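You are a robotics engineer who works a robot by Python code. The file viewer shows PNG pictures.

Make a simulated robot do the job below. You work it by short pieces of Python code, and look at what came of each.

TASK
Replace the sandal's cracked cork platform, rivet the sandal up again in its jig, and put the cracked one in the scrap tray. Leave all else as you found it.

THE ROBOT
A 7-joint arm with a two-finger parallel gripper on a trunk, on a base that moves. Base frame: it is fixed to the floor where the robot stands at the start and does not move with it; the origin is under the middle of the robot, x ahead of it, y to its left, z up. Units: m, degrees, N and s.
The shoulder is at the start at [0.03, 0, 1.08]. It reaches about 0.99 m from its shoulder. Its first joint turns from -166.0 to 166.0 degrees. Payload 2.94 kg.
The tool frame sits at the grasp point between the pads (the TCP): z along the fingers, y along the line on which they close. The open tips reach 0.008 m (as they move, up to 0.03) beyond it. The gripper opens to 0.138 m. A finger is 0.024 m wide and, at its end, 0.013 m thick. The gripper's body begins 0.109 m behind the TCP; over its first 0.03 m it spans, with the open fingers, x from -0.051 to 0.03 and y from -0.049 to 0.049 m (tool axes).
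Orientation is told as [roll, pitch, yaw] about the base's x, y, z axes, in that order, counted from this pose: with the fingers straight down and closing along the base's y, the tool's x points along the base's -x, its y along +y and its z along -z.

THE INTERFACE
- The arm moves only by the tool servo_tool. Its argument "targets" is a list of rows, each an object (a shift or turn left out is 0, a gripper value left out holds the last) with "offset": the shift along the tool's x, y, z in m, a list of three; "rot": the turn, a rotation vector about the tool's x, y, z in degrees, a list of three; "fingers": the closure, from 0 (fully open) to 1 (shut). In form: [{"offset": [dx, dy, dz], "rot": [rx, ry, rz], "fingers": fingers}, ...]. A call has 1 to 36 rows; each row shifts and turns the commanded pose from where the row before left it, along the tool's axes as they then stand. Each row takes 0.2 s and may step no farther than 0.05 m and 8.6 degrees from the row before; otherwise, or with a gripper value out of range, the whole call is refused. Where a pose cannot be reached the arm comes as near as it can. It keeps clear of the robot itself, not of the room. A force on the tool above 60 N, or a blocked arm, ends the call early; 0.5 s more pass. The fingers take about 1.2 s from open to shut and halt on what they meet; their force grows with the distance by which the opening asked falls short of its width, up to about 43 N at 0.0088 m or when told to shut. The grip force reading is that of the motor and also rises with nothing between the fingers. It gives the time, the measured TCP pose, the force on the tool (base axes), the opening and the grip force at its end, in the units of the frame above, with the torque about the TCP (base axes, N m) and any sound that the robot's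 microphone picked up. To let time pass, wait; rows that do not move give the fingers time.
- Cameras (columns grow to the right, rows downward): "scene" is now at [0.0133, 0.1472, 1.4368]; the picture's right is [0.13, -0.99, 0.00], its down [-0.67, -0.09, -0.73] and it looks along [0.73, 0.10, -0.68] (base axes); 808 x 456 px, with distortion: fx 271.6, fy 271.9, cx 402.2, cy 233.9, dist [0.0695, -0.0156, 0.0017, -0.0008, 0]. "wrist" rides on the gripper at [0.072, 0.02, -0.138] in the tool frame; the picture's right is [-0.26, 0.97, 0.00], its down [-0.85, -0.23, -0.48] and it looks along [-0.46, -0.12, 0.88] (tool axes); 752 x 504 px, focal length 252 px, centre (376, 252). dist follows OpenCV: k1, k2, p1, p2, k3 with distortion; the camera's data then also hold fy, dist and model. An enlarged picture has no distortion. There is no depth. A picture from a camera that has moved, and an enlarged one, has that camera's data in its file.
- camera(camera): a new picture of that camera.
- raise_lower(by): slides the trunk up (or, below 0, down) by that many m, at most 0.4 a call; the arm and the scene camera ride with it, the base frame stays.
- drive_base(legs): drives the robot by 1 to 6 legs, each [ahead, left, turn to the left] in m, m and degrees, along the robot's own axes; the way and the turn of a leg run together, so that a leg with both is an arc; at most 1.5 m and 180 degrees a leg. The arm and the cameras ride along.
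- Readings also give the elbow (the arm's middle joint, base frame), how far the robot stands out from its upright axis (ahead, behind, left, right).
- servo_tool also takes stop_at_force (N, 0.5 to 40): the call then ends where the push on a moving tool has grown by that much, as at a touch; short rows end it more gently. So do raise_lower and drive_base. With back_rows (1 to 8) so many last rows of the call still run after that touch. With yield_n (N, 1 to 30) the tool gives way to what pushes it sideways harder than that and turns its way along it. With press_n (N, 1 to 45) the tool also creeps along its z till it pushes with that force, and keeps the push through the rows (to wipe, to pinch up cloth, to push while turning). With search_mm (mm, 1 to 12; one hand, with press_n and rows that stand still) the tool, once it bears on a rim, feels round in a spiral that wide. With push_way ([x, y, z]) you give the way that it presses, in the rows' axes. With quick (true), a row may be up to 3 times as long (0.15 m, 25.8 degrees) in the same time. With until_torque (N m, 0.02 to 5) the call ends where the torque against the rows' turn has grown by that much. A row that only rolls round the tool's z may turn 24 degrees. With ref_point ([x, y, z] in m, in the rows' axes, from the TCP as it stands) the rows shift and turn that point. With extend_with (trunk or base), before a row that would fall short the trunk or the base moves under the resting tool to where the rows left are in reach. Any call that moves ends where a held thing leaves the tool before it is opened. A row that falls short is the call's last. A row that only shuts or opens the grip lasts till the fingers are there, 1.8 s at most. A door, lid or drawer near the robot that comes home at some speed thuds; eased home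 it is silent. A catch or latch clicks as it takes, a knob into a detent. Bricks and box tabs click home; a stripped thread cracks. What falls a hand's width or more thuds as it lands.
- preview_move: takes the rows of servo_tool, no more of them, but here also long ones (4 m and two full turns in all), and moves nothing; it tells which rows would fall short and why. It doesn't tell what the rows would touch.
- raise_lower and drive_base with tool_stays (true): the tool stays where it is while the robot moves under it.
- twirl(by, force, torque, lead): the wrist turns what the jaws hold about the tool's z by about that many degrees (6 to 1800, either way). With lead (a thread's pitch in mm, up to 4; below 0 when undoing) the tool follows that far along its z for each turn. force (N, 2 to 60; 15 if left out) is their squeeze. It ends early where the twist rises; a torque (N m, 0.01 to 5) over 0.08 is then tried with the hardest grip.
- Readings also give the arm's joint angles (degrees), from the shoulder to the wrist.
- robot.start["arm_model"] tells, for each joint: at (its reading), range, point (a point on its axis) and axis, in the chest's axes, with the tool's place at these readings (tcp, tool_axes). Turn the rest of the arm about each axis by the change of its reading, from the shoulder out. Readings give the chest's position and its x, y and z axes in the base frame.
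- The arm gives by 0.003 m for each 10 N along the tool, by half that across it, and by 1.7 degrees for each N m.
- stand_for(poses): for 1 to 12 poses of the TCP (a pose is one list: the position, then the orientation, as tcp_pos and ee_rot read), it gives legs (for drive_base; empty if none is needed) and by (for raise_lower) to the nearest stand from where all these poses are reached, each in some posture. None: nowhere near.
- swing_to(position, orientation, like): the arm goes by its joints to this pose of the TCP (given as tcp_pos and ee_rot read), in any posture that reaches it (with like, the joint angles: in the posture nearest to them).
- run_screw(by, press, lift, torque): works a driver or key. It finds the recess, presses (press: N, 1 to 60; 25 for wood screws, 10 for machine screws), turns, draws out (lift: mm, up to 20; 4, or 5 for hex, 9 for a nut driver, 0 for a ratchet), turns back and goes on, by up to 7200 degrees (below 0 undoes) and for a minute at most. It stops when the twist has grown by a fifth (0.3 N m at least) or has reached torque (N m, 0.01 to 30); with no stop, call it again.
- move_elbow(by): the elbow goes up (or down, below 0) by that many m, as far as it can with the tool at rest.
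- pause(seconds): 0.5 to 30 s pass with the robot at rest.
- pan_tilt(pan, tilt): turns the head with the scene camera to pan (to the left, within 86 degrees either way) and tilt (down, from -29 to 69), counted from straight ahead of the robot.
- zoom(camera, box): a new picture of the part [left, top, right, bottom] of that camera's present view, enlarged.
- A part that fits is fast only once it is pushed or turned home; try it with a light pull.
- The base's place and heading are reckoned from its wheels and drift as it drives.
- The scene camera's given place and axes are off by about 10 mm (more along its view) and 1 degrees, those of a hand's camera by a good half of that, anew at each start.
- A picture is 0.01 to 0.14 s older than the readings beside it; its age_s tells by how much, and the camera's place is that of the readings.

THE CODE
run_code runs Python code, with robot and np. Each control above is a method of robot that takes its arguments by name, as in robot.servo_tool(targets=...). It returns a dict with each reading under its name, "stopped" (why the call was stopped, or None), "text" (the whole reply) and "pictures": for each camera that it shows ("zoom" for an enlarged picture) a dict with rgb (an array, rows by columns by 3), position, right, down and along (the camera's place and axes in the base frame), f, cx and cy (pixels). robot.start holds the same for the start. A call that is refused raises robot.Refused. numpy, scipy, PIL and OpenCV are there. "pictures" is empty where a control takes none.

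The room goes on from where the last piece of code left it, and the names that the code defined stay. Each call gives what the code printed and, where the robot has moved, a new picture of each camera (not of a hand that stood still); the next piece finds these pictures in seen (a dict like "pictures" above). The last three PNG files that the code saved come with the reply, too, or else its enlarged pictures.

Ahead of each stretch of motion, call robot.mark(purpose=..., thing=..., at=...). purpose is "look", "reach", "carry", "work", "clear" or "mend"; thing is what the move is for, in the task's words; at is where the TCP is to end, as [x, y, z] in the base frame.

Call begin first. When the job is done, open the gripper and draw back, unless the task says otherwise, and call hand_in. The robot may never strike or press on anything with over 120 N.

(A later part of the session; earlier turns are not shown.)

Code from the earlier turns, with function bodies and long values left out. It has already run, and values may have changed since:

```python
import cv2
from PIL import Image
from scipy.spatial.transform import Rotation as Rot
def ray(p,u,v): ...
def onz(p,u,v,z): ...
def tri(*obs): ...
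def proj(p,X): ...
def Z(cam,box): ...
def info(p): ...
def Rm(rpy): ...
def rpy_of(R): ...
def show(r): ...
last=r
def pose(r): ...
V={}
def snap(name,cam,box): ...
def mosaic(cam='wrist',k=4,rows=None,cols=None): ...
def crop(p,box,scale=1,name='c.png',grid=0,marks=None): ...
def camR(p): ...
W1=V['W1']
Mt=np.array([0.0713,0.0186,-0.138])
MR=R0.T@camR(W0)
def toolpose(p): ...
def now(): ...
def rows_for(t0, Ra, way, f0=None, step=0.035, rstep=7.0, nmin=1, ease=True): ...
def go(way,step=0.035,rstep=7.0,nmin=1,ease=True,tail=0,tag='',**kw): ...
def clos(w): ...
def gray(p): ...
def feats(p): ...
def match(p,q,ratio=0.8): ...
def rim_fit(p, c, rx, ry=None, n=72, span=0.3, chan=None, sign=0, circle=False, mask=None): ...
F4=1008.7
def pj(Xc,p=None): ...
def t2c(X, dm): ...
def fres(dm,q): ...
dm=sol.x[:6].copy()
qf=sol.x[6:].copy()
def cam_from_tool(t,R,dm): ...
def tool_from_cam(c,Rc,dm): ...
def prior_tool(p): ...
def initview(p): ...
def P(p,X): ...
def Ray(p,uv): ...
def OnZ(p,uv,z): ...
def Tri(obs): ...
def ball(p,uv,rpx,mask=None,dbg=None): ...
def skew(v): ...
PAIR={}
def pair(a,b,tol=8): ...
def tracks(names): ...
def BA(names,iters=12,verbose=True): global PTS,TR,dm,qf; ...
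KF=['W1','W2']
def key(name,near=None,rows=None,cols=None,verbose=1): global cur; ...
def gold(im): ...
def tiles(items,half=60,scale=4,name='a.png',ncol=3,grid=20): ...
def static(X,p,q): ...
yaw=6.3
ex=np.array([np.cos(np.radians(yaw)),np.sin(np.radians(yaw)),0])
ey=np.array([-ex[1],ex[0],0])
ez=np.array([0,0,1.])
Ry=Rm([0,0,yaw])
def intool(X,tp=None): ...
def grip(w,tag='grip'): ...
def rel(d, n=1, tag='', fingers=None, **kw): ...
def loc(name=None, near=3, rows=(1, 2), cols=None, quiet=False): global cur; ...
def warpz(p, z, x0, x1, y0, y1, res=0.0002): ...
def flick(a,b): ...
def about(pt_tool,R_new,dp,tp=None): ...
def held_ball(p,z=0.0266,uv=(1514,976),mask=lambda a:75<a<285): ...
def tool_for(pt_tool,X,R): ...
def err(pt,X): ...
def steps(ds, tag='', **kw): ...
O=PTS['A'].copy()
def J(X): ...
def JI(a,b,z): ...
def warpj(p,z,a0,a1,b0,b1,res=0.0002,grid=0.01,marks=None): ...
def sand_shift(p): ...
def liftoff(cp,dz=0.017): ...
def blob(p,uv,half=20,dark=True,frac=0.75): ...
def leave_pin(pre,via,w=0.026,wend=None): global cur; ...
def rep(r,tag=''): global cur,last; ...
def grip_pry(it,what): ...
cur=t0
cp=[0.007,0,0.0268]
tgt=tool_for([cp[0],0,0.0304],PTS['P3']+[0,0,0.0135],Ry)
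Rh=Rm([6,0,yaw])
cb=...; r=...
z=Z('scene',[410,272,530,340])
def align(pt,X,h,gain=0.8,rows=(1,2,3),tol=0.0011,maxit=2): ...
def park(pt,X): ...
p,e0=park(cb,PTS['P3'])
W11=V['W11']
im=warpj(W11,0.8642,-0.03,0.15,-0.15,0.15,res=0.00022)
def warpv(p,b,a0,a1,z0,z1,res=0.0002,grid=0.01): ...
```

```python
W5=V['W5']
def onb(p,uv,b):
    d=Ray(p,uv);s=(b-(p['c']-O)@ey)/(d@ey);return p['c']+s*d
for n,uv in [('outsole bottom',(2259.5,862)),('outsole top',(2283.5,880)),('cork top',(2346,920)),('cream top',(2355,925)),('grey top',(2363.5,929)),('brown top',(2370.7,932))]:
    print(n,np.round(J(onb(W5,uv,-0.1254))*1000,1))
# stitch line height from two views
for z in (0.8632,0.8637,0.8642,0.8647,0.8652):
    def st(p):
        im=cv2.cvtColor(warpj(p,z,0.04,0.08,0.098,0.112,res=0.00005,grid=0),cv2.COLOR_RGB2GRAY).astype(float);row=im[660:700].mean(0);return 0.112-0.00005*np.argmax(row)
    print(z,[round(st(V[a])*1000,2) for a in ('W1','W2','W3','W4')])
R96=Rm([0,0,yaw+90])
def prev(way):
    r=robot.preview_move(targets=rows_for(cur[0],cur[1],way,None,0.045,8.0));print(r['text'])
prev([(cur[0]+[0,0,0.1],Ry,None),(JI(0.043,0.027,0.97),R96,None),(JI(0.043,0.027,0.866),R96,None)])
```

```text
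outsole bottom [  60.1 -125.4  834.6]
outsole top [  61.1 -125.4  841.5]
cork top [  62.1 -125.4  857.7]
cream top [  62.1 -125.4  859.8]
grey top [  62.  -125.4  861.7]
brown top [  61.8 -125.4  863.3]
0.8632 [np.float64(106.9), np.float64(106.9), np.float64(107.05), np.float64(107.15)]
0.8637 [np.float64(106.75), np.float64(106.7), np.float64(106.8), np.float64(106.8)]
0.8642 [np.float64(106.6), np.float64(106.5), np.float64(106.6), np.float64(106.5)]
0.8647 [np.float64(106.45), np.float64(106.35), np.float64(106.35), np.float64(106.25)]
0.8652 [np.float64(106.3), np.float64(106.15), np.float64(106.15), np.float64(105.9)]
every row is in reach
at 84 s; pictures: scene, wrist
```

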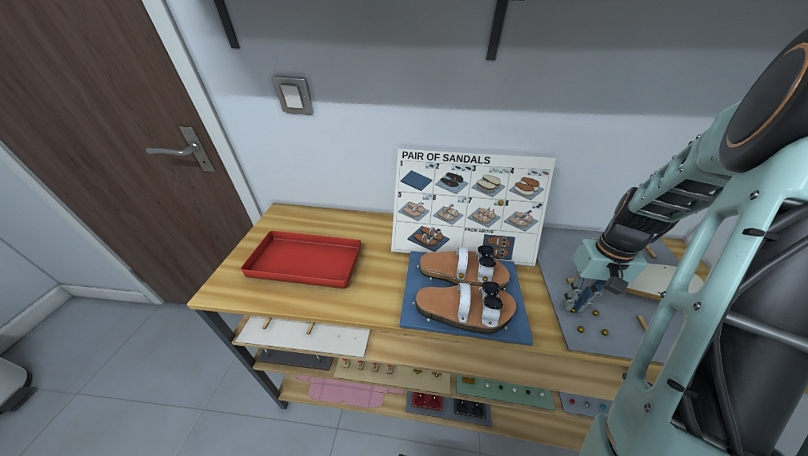

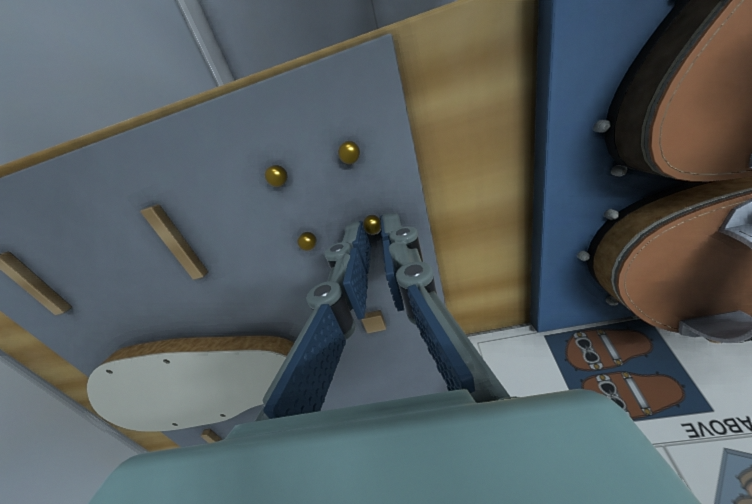

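```python
pre=JI(0.043,0.0275,0.897)
t0=leave_pin(None,None)
robot.mark(purpose='reach',thing='cracked cork platform, with the insole and straps on it',at=pre.tolist())
r=go([(t0+[0,0,0.025],Ry,None),(JI(0.085,-0.245,0.935),Rm([0,0,yaw+15]),clos(0.106)),(JI(0.06,-0.13,0.972),Rm([0,0,yaw+50]),clos(0.106)),(JI(0.044,0.0,0.965),Rm([0,0,yaw+85]),clos(0.106)),(pre+[0,0,0.03],R96,clos(0.106)),(pre,R96,clos(0.106))],step=0.03,tail=1)
p=key('W13',near=7,verbose=2);print('off target',(cur[0]-pre)*1000,J(cur[0])*1000)
crop(p,[500,100,2600,1700],0.62,'a.png',100,marks=[P(p,JI(a,b,0.8708)) for a,b in [(.0002,-.0000),(-.0016,-.0602),(.0904,-.060),(.0884,0)]]+[P(p,PTS['E'])])
```

```text
open t 84.8 pos [ 0.7146 -0.2045  0.8587] rpy [-0.35  0.18  6.34] F [0.3, -1.6, 1.9] M [0.01, -0.03, -0.01] w 0.0261 g 0.1 q [22.4, 32.4, -3.4, 105.4, 2.1, 42.3, -27.0] stop  ['mean force: [-0.14, -0.84, 1.48]']
 t 88.7 pos [0.6292 0.0859 0.8977] rpy [ 0.14 -0.28 96.31] F [-0.1, -0.4, -0.5] M [-0.06, 0.03, 0.02] w 0.106 g 0.1 q [5.1, 18.3, 20.9, 122.2, -9.3, 41.1, -68.3] stop  []
W12 tool [ 0.7182 -0.205   0.8707] [-0.4   0.13  6.29] -prior mm [-0.27  0.51 -0.55] inl 525 / 552 med 0.1
W13 tool [0.63   0.0867 0.8977] [ 0.16 -0.32 96.41] -prior mm [ 0.38 -0.02 -0.14] inl 174 / 184 med 0.17
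dm [ 3.63  2.51 -1.08] [ 0.351 -0.836  0.046] sd [0.22 0.12 0.43 0.6  0.93 0.57]
off target [-0.9855349  -0.53714266  0.71155822] [ 41.96147381  27.07424816 897.71155822]
at 89 s; pictures: scene, wrist, a.png
```

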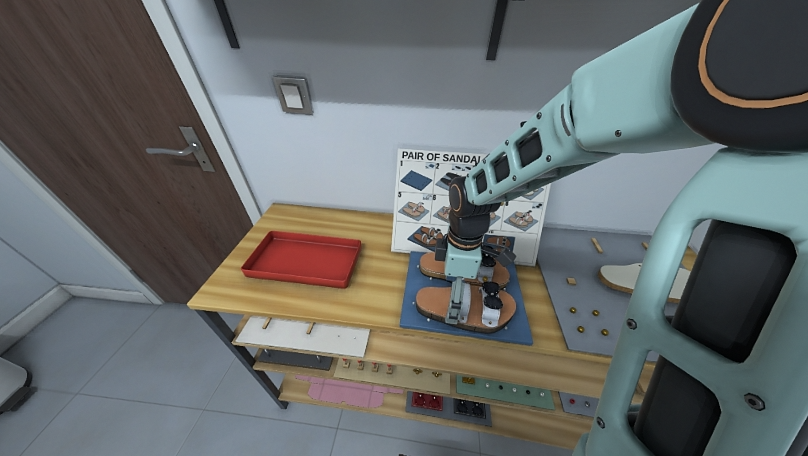

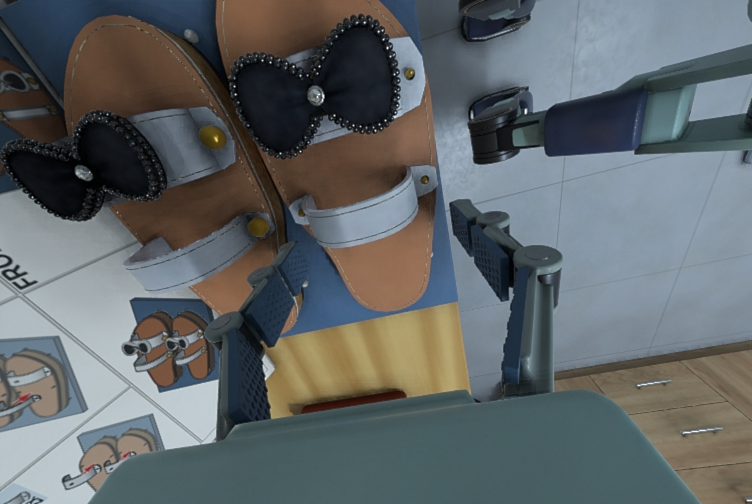

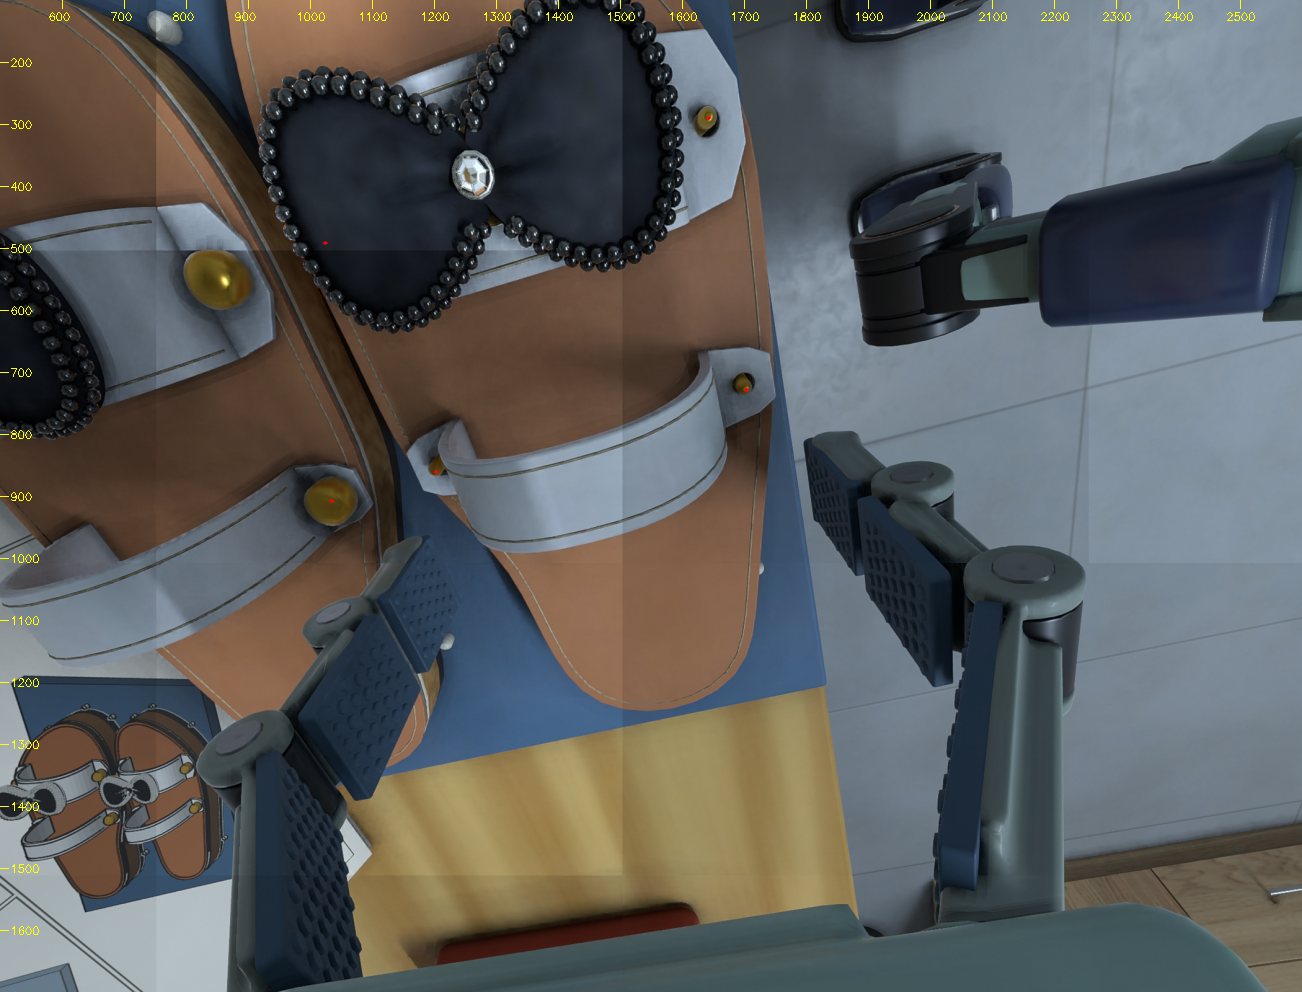

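```python
W13=p
def disc(p,uv,rx,ry):
    x0,y0=int(uv[0]-1.7*rx),int(uv[1]-1.7*rx);im=p['rgb'][y0:y0+int(3.4*rx),x0:x0+int(3.4*rx)].astype(float)
    gq=(im[...,1]-im[...,0])/(im.sum(-1)+30)*300;gq=cv2.GaussianBlur(gq,(0,0),0.8)
    c0=np.median(gq[int(uv[1])-y0-4:int(uv[1])-y0+5,int(uv[0])-x0-4:int(uv[0])-x0+5])
    ring=np.median([gq[int(uv[1]-y0+k),int(uv[0]-x0+s*1.35*rx)] for k in (-2,0,2) for s in (-1,1)])
    m=cv2.morphologyEx((gq<(c0+ring)/2).astype(np.uint8),cv2.MORPH_OPEN,np.ones((5,5)));n,lab=cv2.connectedComponents(m);k=lab[int(uv[1])-y0,int(uv[0])-x0]
    cs,_=cv2.findContours((lab==k).astype(np.uint8),cv2.RETR_EXTERNAL,cv2.CHAIN_APPROX_NONE);M=cv2.moments(cv2.convexHull(cs[0]))
    return np.array([M['m10']/M['m00']+x0+.5,M['m01']/M['m00']+y0+.5])
def tool_on_x(uv,x):
    Rm_=Rot.from_rotvec(dm[3:]).as_matrix()@MR;d=Rm_@np.array([(uv[0]-1504)/F4,(uv[1]-1008)/F4,1]);o=Mt+dm[:3];return o+d*(x-o[0])/d[0]
print(np.round(qf*1000,2))
ims=[]
for uv,rx,k in [((1040,1090),27,0),((1967,862),34,0),((886,1290),38,1),((2150,1016),51,1)]:
    c=disc(p,uv,rx,rx);X=tool_on_x(c,qf[3*k]);print(c,np.round(X*1000,2),'ext',round((X[2]-qf[3*k+2])*1000,2),'half w',round((abs(X[1])-qf[3*k+1])*1000,2));ims.append((p,c,[c]))
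tiles(ims,70,2.5,'b.png',4,20)
t,R=cur;fp=[J(t+R@np.array([x,s*y,0.017])) for s in(-1,1) for x in(-.012,.012) for y in(.053,.066)]
Image.fromarray(warpj(W11,0.864,-0.03,0.15,-0.03,0.12,res=0.0002,marks=fp)).save('a.png')
```

```text
[ 12.99  13.77 -28.64  12.97  14.78 -68.67  21.26   0.34   1.73 -24.28]
[1044.89093034 1103.46275518] [ 12.99 -63.6  -20.64] ext 8.0 half w 49.83
[1969.54197154  864.92428862] [ 12.99  66.68 -15.73] ext 12.9 half w 52.91
[ 890.10380185 1265.59646665] [ 12.97 -70.08 -51.24] ext 17.43 half w 55.31
[2150.30238473 1016.2415456 ] [ 12.97  67.77 -55.77] ext 12.9 half w 52.99
at 89 s; pictures: b.png, a.png
```

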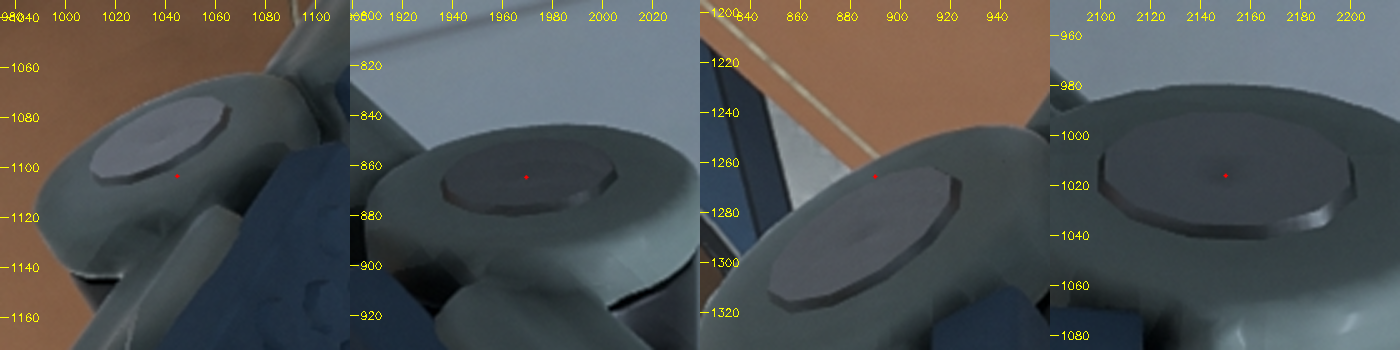

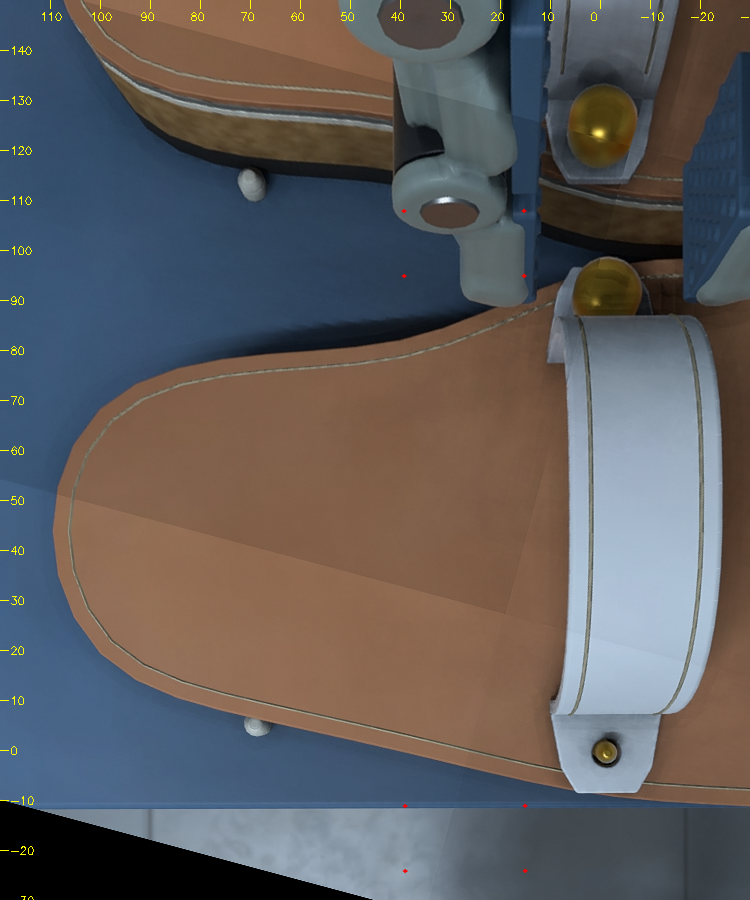

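```python
for uv in [(1611.5,927)]: X=tool_on_x(uv,qf[0]);print('w13.4 ext',(X[2]-qf[2])*1000,(abs(X[1])-qf[1])*1000)
def tipz(w): return 0.0082-0.0439+np.sqrt(0.0655**2-(w/2-0.0204)**2)
def leather(im): im=im.astype(np.float32);return (im[...,0]-im[...,2])/(im.sum(-1)+20)
def edge_a(p,z,b,a0,a1,sign,f=leather):
    A=np.arange(a0,a1,0.00005);Xw=O+A[:,None,None]*ex+(b+np.linspace(-.0006,.0006,7))[None,:,None]*ey+z*ez;uv=P(p,Xw).astype(np.float32)-.5
    v=f(cv2.remap(p['rgb'],uv[...,0],uv[...,1],cv2.INTER_LINEAR)).mean(1);g=np.convolve(np.gradient(v),np.ones(7)/7,'same')*sign;g[:4]=g[-4:]=0;return A[np.argmax(g)]
for b in(0.0155,0.027,0.039): print(b,edge_a(p,0.864,b,-0.012,0.004,1)*1000,edge_a(p,0.864,b,0.078,0.097,-1)*1000)
Image.fromarray(warpj(p,0.864,-0.03,0.13,-0.11,0.12,res=0.0002)).save('a.png')
```

```text
w13.4 ext 20.33103073505533 6.134283032454571
0.0155 -5.3500000000000405 91.29999999999853
0.027 -2.6500000000000568 87.049999999999
0.039 0.04999999999992684 83.04999999999944
at 89 s; pictures: a.png
```

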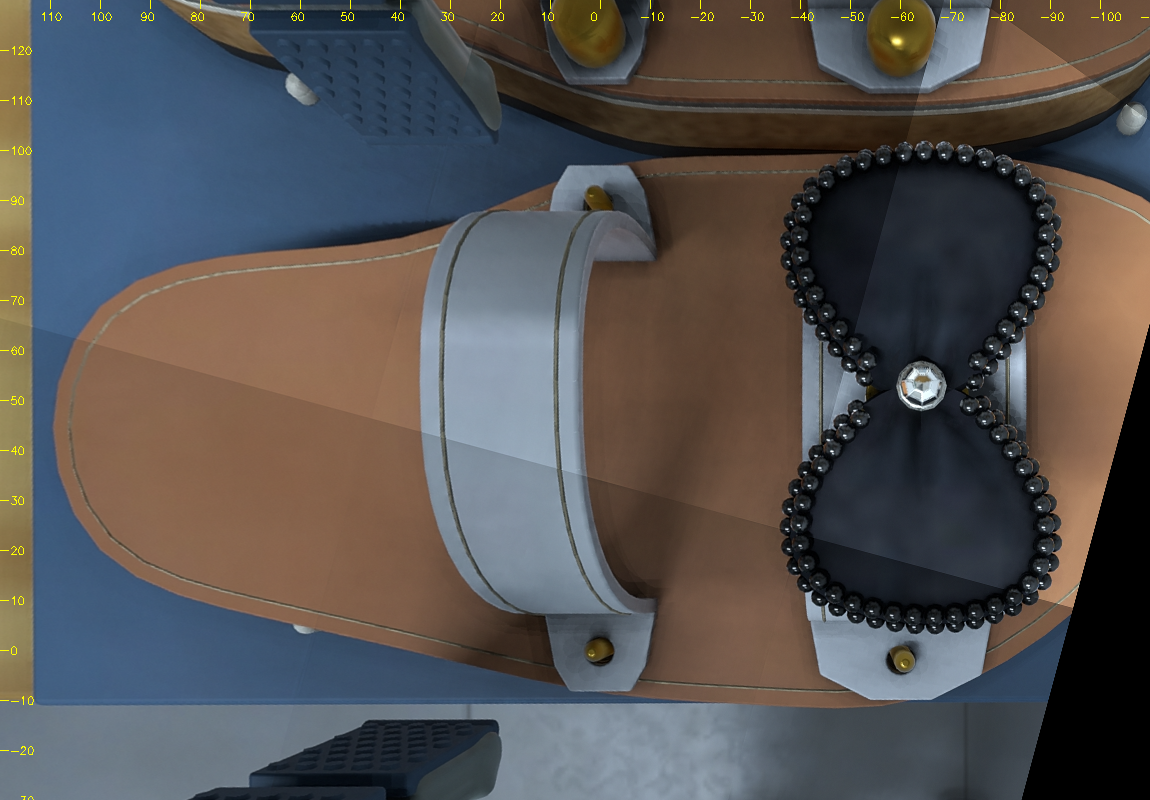

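```python
def tipz(w): return 0.0087-0.0439+np.sqrt(0.0655**2-(w/2-0.0204)**2)
tg=JI(0.043,0.0275,0.8458+tipz(0.095));Rn=Rm([0,0,yaw+90])
r=go([(tg+[0,0,0.016],Rn,None),(tg,Rn,None)],step=0.006,ease=False,stop_at_force=4)
p=key('W14',near=3);print('off target',(cur[0]-tg)*1000,J(cur[0])*1000)
for b in(0.0155,): print(b,edge_a(p,0.864,b,-0.012,0.004,1)*1000,edge_a(p,0.864,b,0.078,0.097,-1)*1000)
crop(p,[800,500,2300,1400],0.85,'a.png',100)
```

```text
t 90.2 pos [0.6307 0.0856 0.87  ] rpy [8.000e-02 2.500e-01 9.639e+01] F [1.1, -0.2, -0.5] M [0.0, -0.05, 0.03] w 0.106 g 0.0 q [3.2, 21.9, 19.4, 122.9, -12.1, 37.1, -65.5] stop  []
W14 tool [0.631  0.0879 0.87  ] [ 0.12  0.2  96.44] -prior mm [-0.18  0.73  0.23] inl 511 / 520 med 0.08
dm [ 3.59  2.54 -0.95] [ 0.365 -0.844  0.053] sd [0.2  0.11 0.41 0.53 0.74 0.54]
off target [ 0.04765155  0.6935183  -0.26865736] [ 43.12346653  28.18410111 869.96220713]
0.0155 -5.50000000000004 91.24999999999854
at 90 s; pictures: scene, wrist, a.png
```

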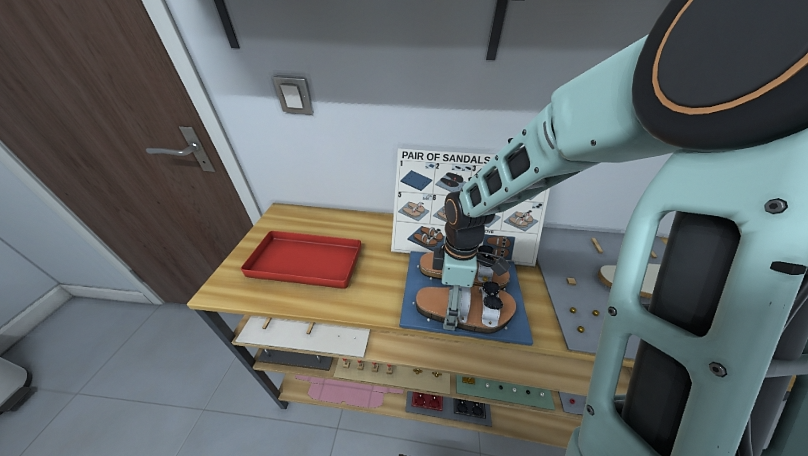

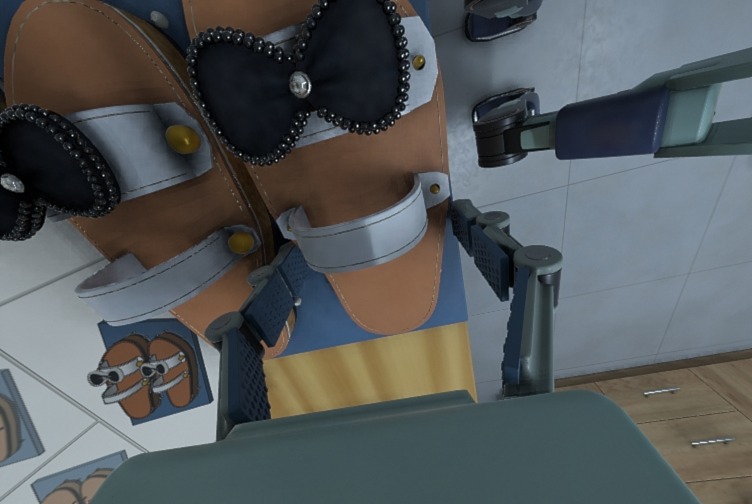

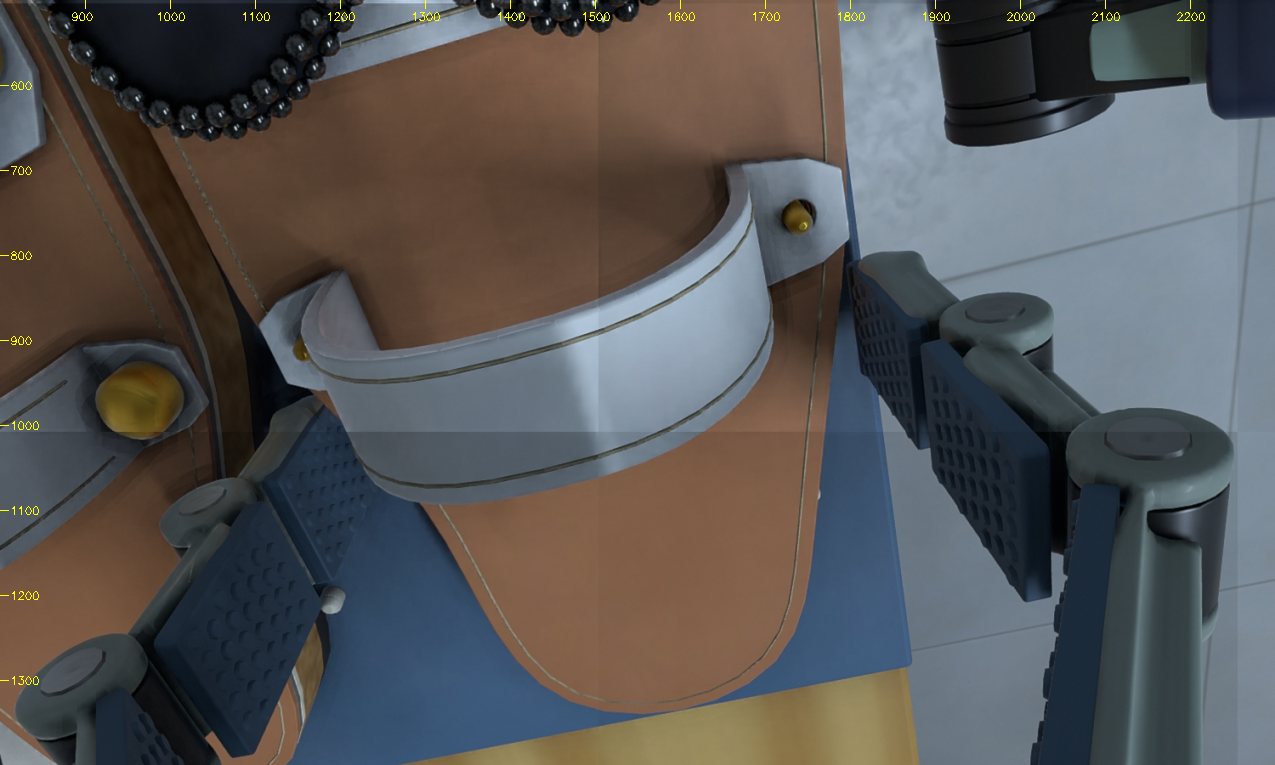

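```python
t0=cur;grip(0.0895);cur=t0
robot.mark(purpose='carry',thing='cracked cork platform with the insole and straps, off the posts',at=(cur[0]+[0,0,0.035]).tolist())
r=steps([[0,0,0.002],[0,0,0.003],[0,0,0.003],[0,0,0],[0,0,0]],tag='lift')
p=loc(rows=(0,1,2));print(J(cur[0])*1000)
z=Z('scene',[410,272,530,340]);Image.fromarray(z['rgb']).save('c.png')
crop(p,[800,100,2300,1400],0.75,'a.png',100)
```

```text
grip t 91.5 pos [0.6307 0.0867 0.8696] rpy [-3.900e-01  8.000e-02  9.638e+01] F [-0.4, -0.4, -0.6] M [-0.02, -0.08, -0.03] w 0.0967 g 25.1 q [3.1, 21.7, 19.4, 123.3, -12.3, 36.4, -65.3] stop  ['mean force: [-0.36, 0.03, 0.37]']
lift t 92.6 pos [0.6307 0.0862 0.8775] rpy [-3.50e-01 -2.00e-02  9.63e+01] F [-0.7, -0.4, -1.9] M [0.04, 0.03, 0.05] w 0.0967 g 25.1 q [3.9, 20.8, 19.8, 123.0, -11.4, 37.6, -66.3] stop  ['mean force: [-0.55, 0.24, -1.75]']
loc [0.6317 0.0869 0.8774] [-3.300e-01 -2.000e-02  9.639e+01] -prior [0.3 0.2 0.8] inl 273 / 299 med 0.15
[ 43.70354905  27.13587193 877.35928633]
at 93 s; pictures: scene, wrist, c.png, a.png
```

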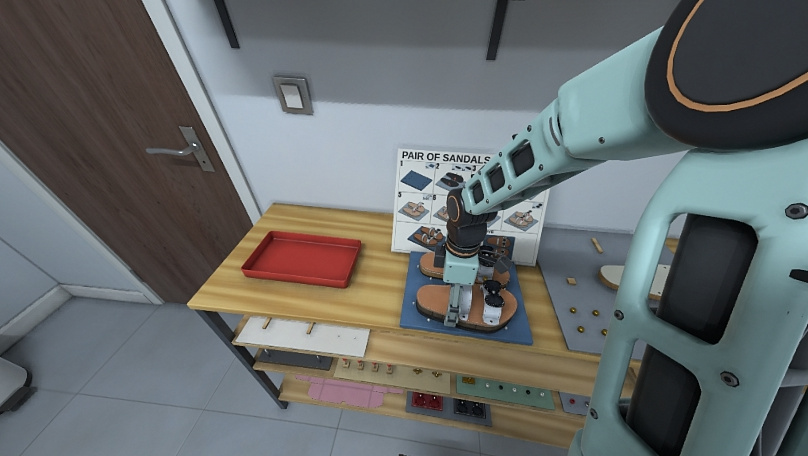

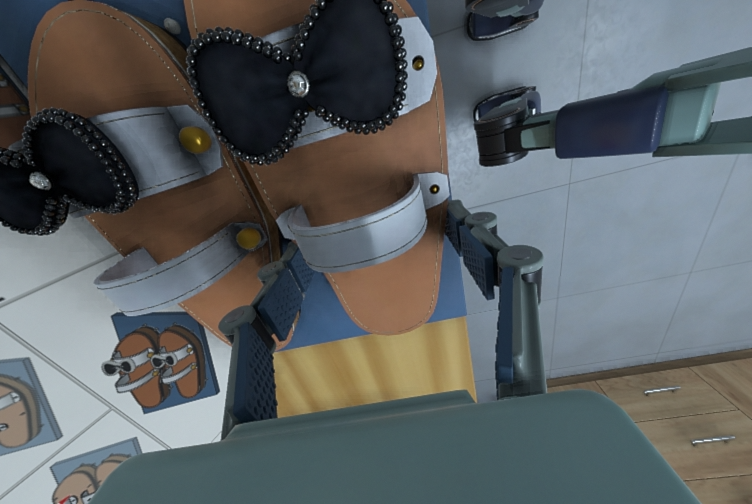

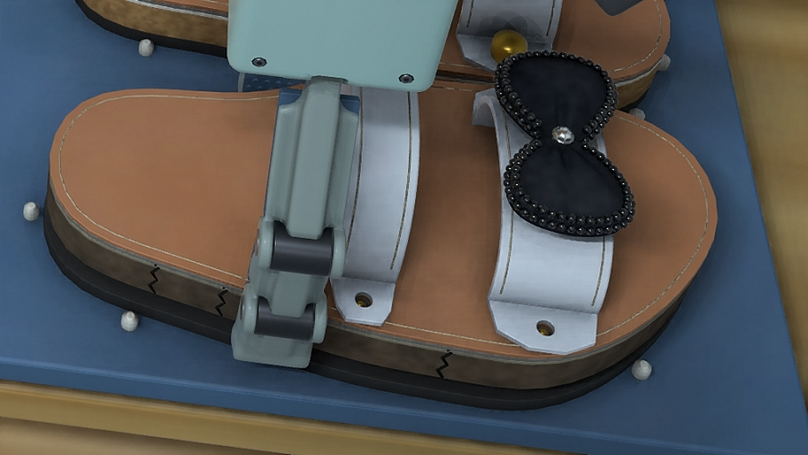

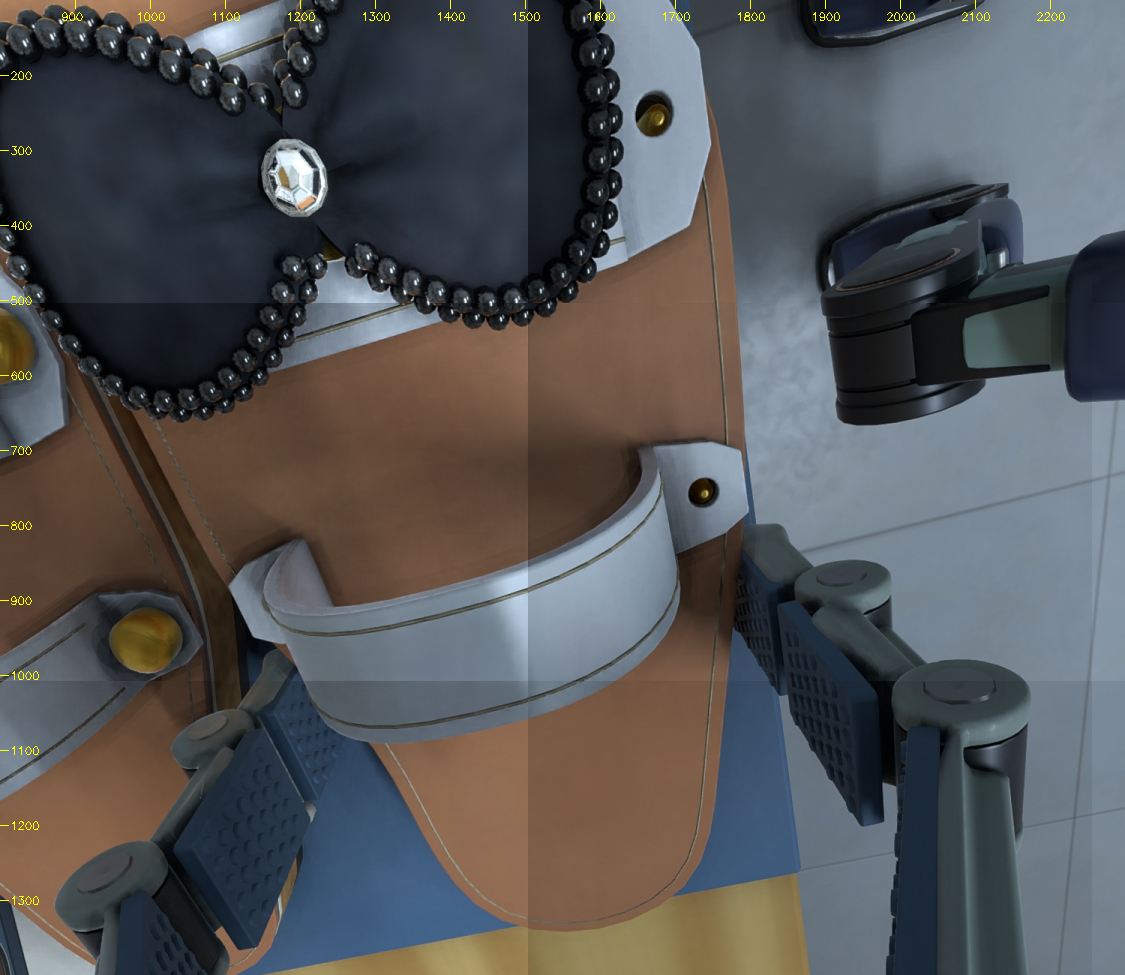

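```python
r=steps([[0,0,0.003]]+[[0,0,0.006]]*4+[[0,0,0.004],[0,0,0],[0,0,0]],tag='lift')
z=Z('scene',[410,265,530,340]);Image.fromarray(z['rgb']).save('c.png')
mf=[float(x) for x in r['text'].split('mean force: [')[1].split(']')[0].split(',')];print(mf)
if mf[2]>-2.3:
    tg=JI(0.0655,-0.4505,0.8705);Rn=Rm([0,0,yaw+90.8])
    robot.mark(purpose='carry',thing='cracked cork platform with the insole and straps, to the bars on the mat',at=tg.tolist())
    r=go([(JI(0.039,0.01,0.915),R96,None),(JI(0.038,-0.12,0.917),R96,None),(JI(0.058,-0.36,0.905),Rn,None),(JI(0.0655,-0.44,0.89),Rn,None),(tg,Rn,None)],step=0.025,tail=1)
    p=key('W15',near=6);print('off target',(cur[0]-tg)*1000,J(cur[0])*1000)
    crop(p,[600,0,2500,1500],0.65,'a.png',100)
    z=Z('scene',[410,265,530,340]);Image.fromarray(z['rgb']).save('b.png')
```

```text
lift t 94.3 pos [0.6321 0.0851 0.9095] rpy [-3.400e-01  7.000e-02  9.638e+01] F [0.0, 0.2, -2.9] M [0.04, 0.0, -0.01] w 0.0962 g 23.8 q [5.0, 17.0, 21.0, 121.7, -9.2, 42.5, -68.1] stop  ['mean force: [0.15, -0.38, -2.07]']
[0.15, -0.38, -2.07]
 t 96.6 pos [ 0.6507 -0.0789  0.928 ] rpy [-0.37 -2.36 97.94] F [-0.3, 0.7, -2.6] M [0.05, 0.05, 0.02] w 0.108 g 42.6 q [26.9, 14.1, 16.1, 120.8, -2.0, 45.7, -101.7] stop stopped in row 10: the force on the tool passed its limit at ['stops so far: 1, the hardest at 68 N']
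W15 tool [ 0.6502 -0.0778  0.9283] [-0.46 -2.37 98.02] -prior mm [-0.78  0.65 -0.98] inl 92 / 115 med 0.29
dm [ 3.53  2.49 -0.77] [ 0.35  -0.859  0.043] sd [0.19 0.1  0.4  0.5  0.63 0.53]
off target [-55.61963447 307.67556916  57.83316734] [  43.9788216  -138.57911504  928.33316734]
at 97 s; hardest force stop 68 N; pictures: scene, wrist, c.png, a.png, b.png
```

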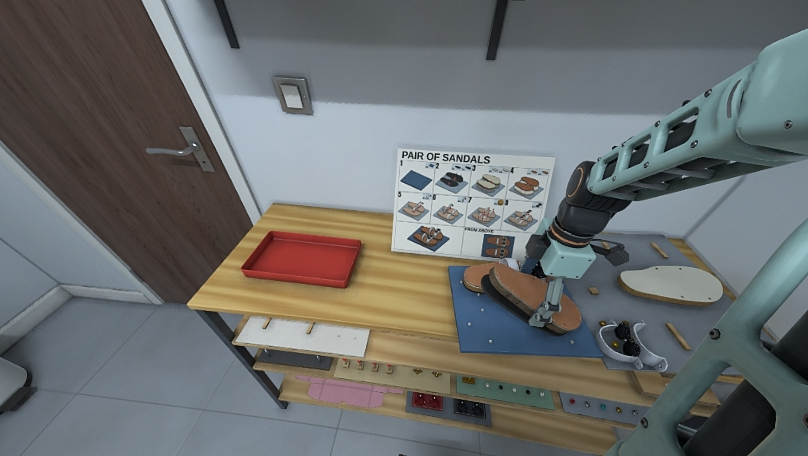

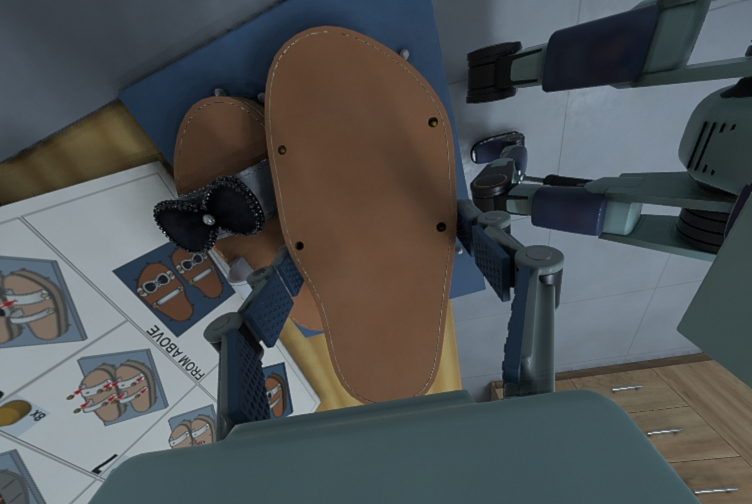

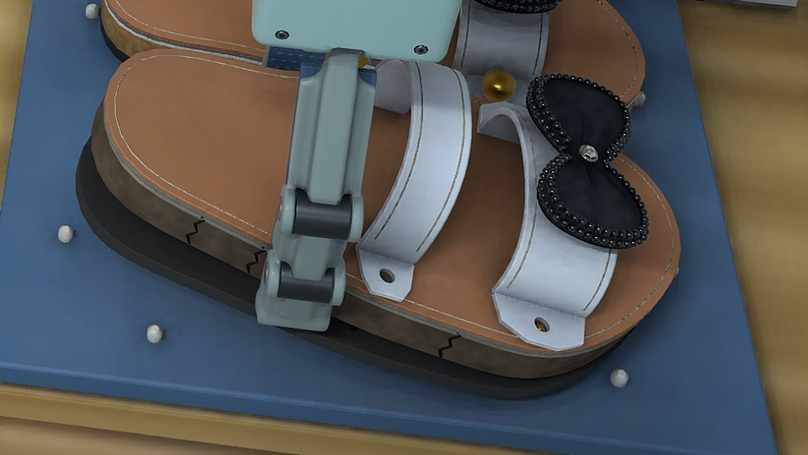

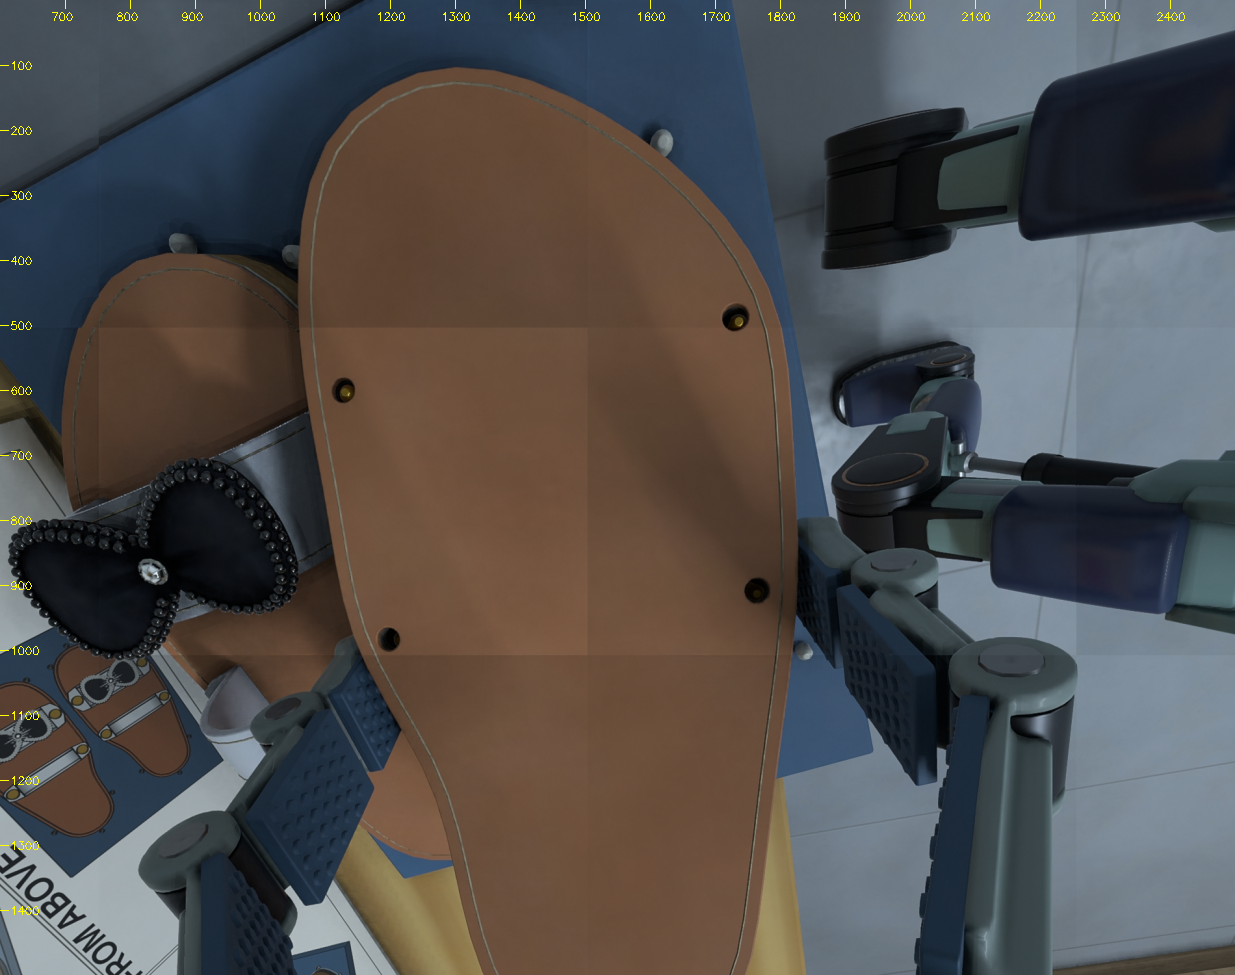

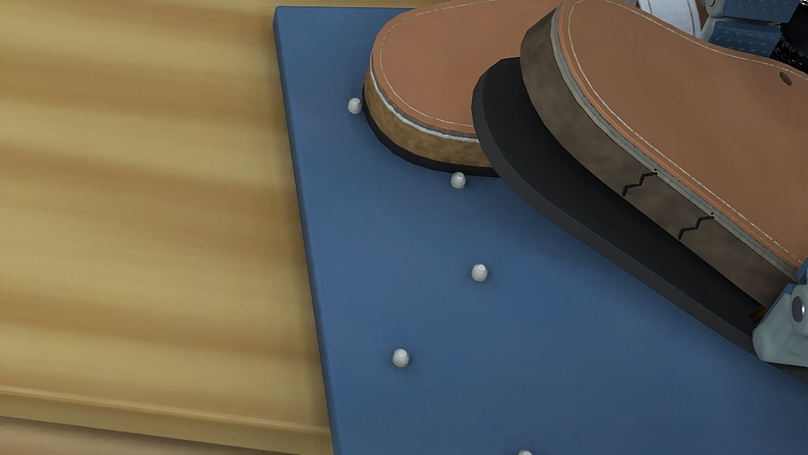

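```python
print(last['text'])
KF.remove('W15');PAIR={k:v for k,v in PAIR.items() if 'W15' not in k};BA(KF,verbose=1)
a=Z('scene',[440,235,620,365]);Image.fromarray(a['rgb']).save('a.png')
b=Z('scene',[580,300,700,390]);Image.fromarray(b['rgb']).save('b.png')
c=Z('scene',[540,215,770,345]);Image.fromarray(c['rgb']).save('c.png')
```

```text
time_s: 96.6
tcp_pos: [0.6524, -0.078, 0.9293]
ee_rot: [-0.4, -2.4, 98.0]
wrist_force: [-0.3, 0.7, -2.6]
moment: [0.05, 0.05, 0.02]
grip_width: 0.108
grasp_force: 42.6
joint angles: [26.9, 14.1, 16.1, 120.8, -2.0, 45.7, -101.7]
elbow: [0.38, -0.0818, 1.4205]
joints allow a turn about the tool's z of: [330.0, -130.0]
trunk travel left (down, up): [-0.3, 0.153]
robot x, y, heading: [0.2302, -0.0478, 5.7]
stands out: [0.492, 0.283, 0.283, 0.283]
chest position: [0.2325, -0.0489, 1.08]
chest axes: [[0.9943, 0.1062, -0.0002], [-0.1062, 0.9943, -0.0004], [0.0002, 0.0004, 1.0]]
head pan, tilt: [7.5, 42.7]
stops so far: 1, the hardest at 68 N
stopped in row 10: the force on the tool passed its limit at 68 N (the readings are from after the stop); the commanded pose is now the measured one
W14 tool [0.631  0.0879 0.87  ] [ 0.12  0.2  96.44] -prior mm [-0.18  0.73  0.22] inl 502 / 511 med 0.08
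dm [ 3.59  2.54 -0.95] [ 0.365 -0.845  0.053] sd [0.2  0.11 0.41 0.53 0.74 0.54]
at 97 s; pictures: a.png, b.png, c.png
```

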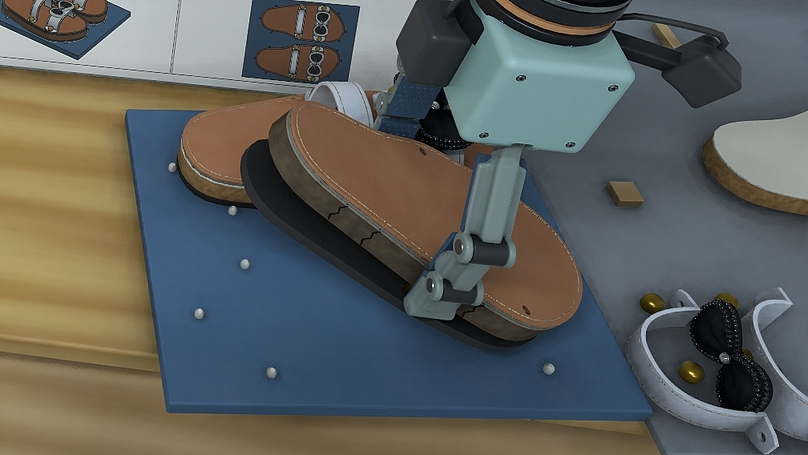

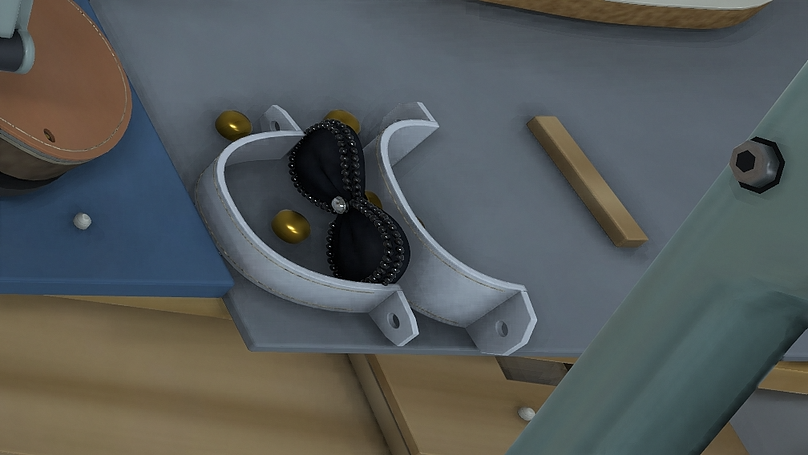

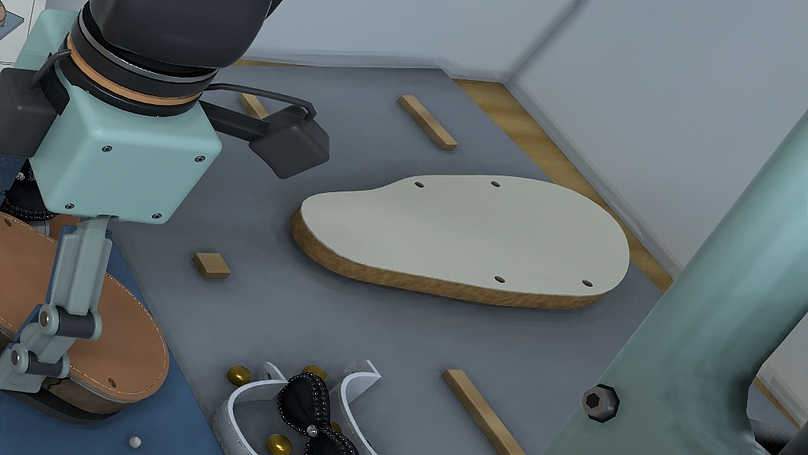

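```python
W9=V['W9']
Image.fromarray(np.hstack([warpj(W1,0.8415,-0.04,0.24,-0.17,0.15,res=0.0004,grid=0.02),warpj(V['W5'],0.8415,-0.04,0.24,-0.17,0.0,res=0.0004,grid=0.02)])).save('a.png')
W15=V['W15'];initview(W15)
Image.fromarray(warpj(W15,0.8355,-0.08,0.25,-0.33,0.05,res=0.0004,grid=0.02)).save('b.png')
crop(W15,[0,0,3008,2016],0.45,'c.png',200)
```

```text
at 97 s; pictures: a.png, b.png, c.png
```

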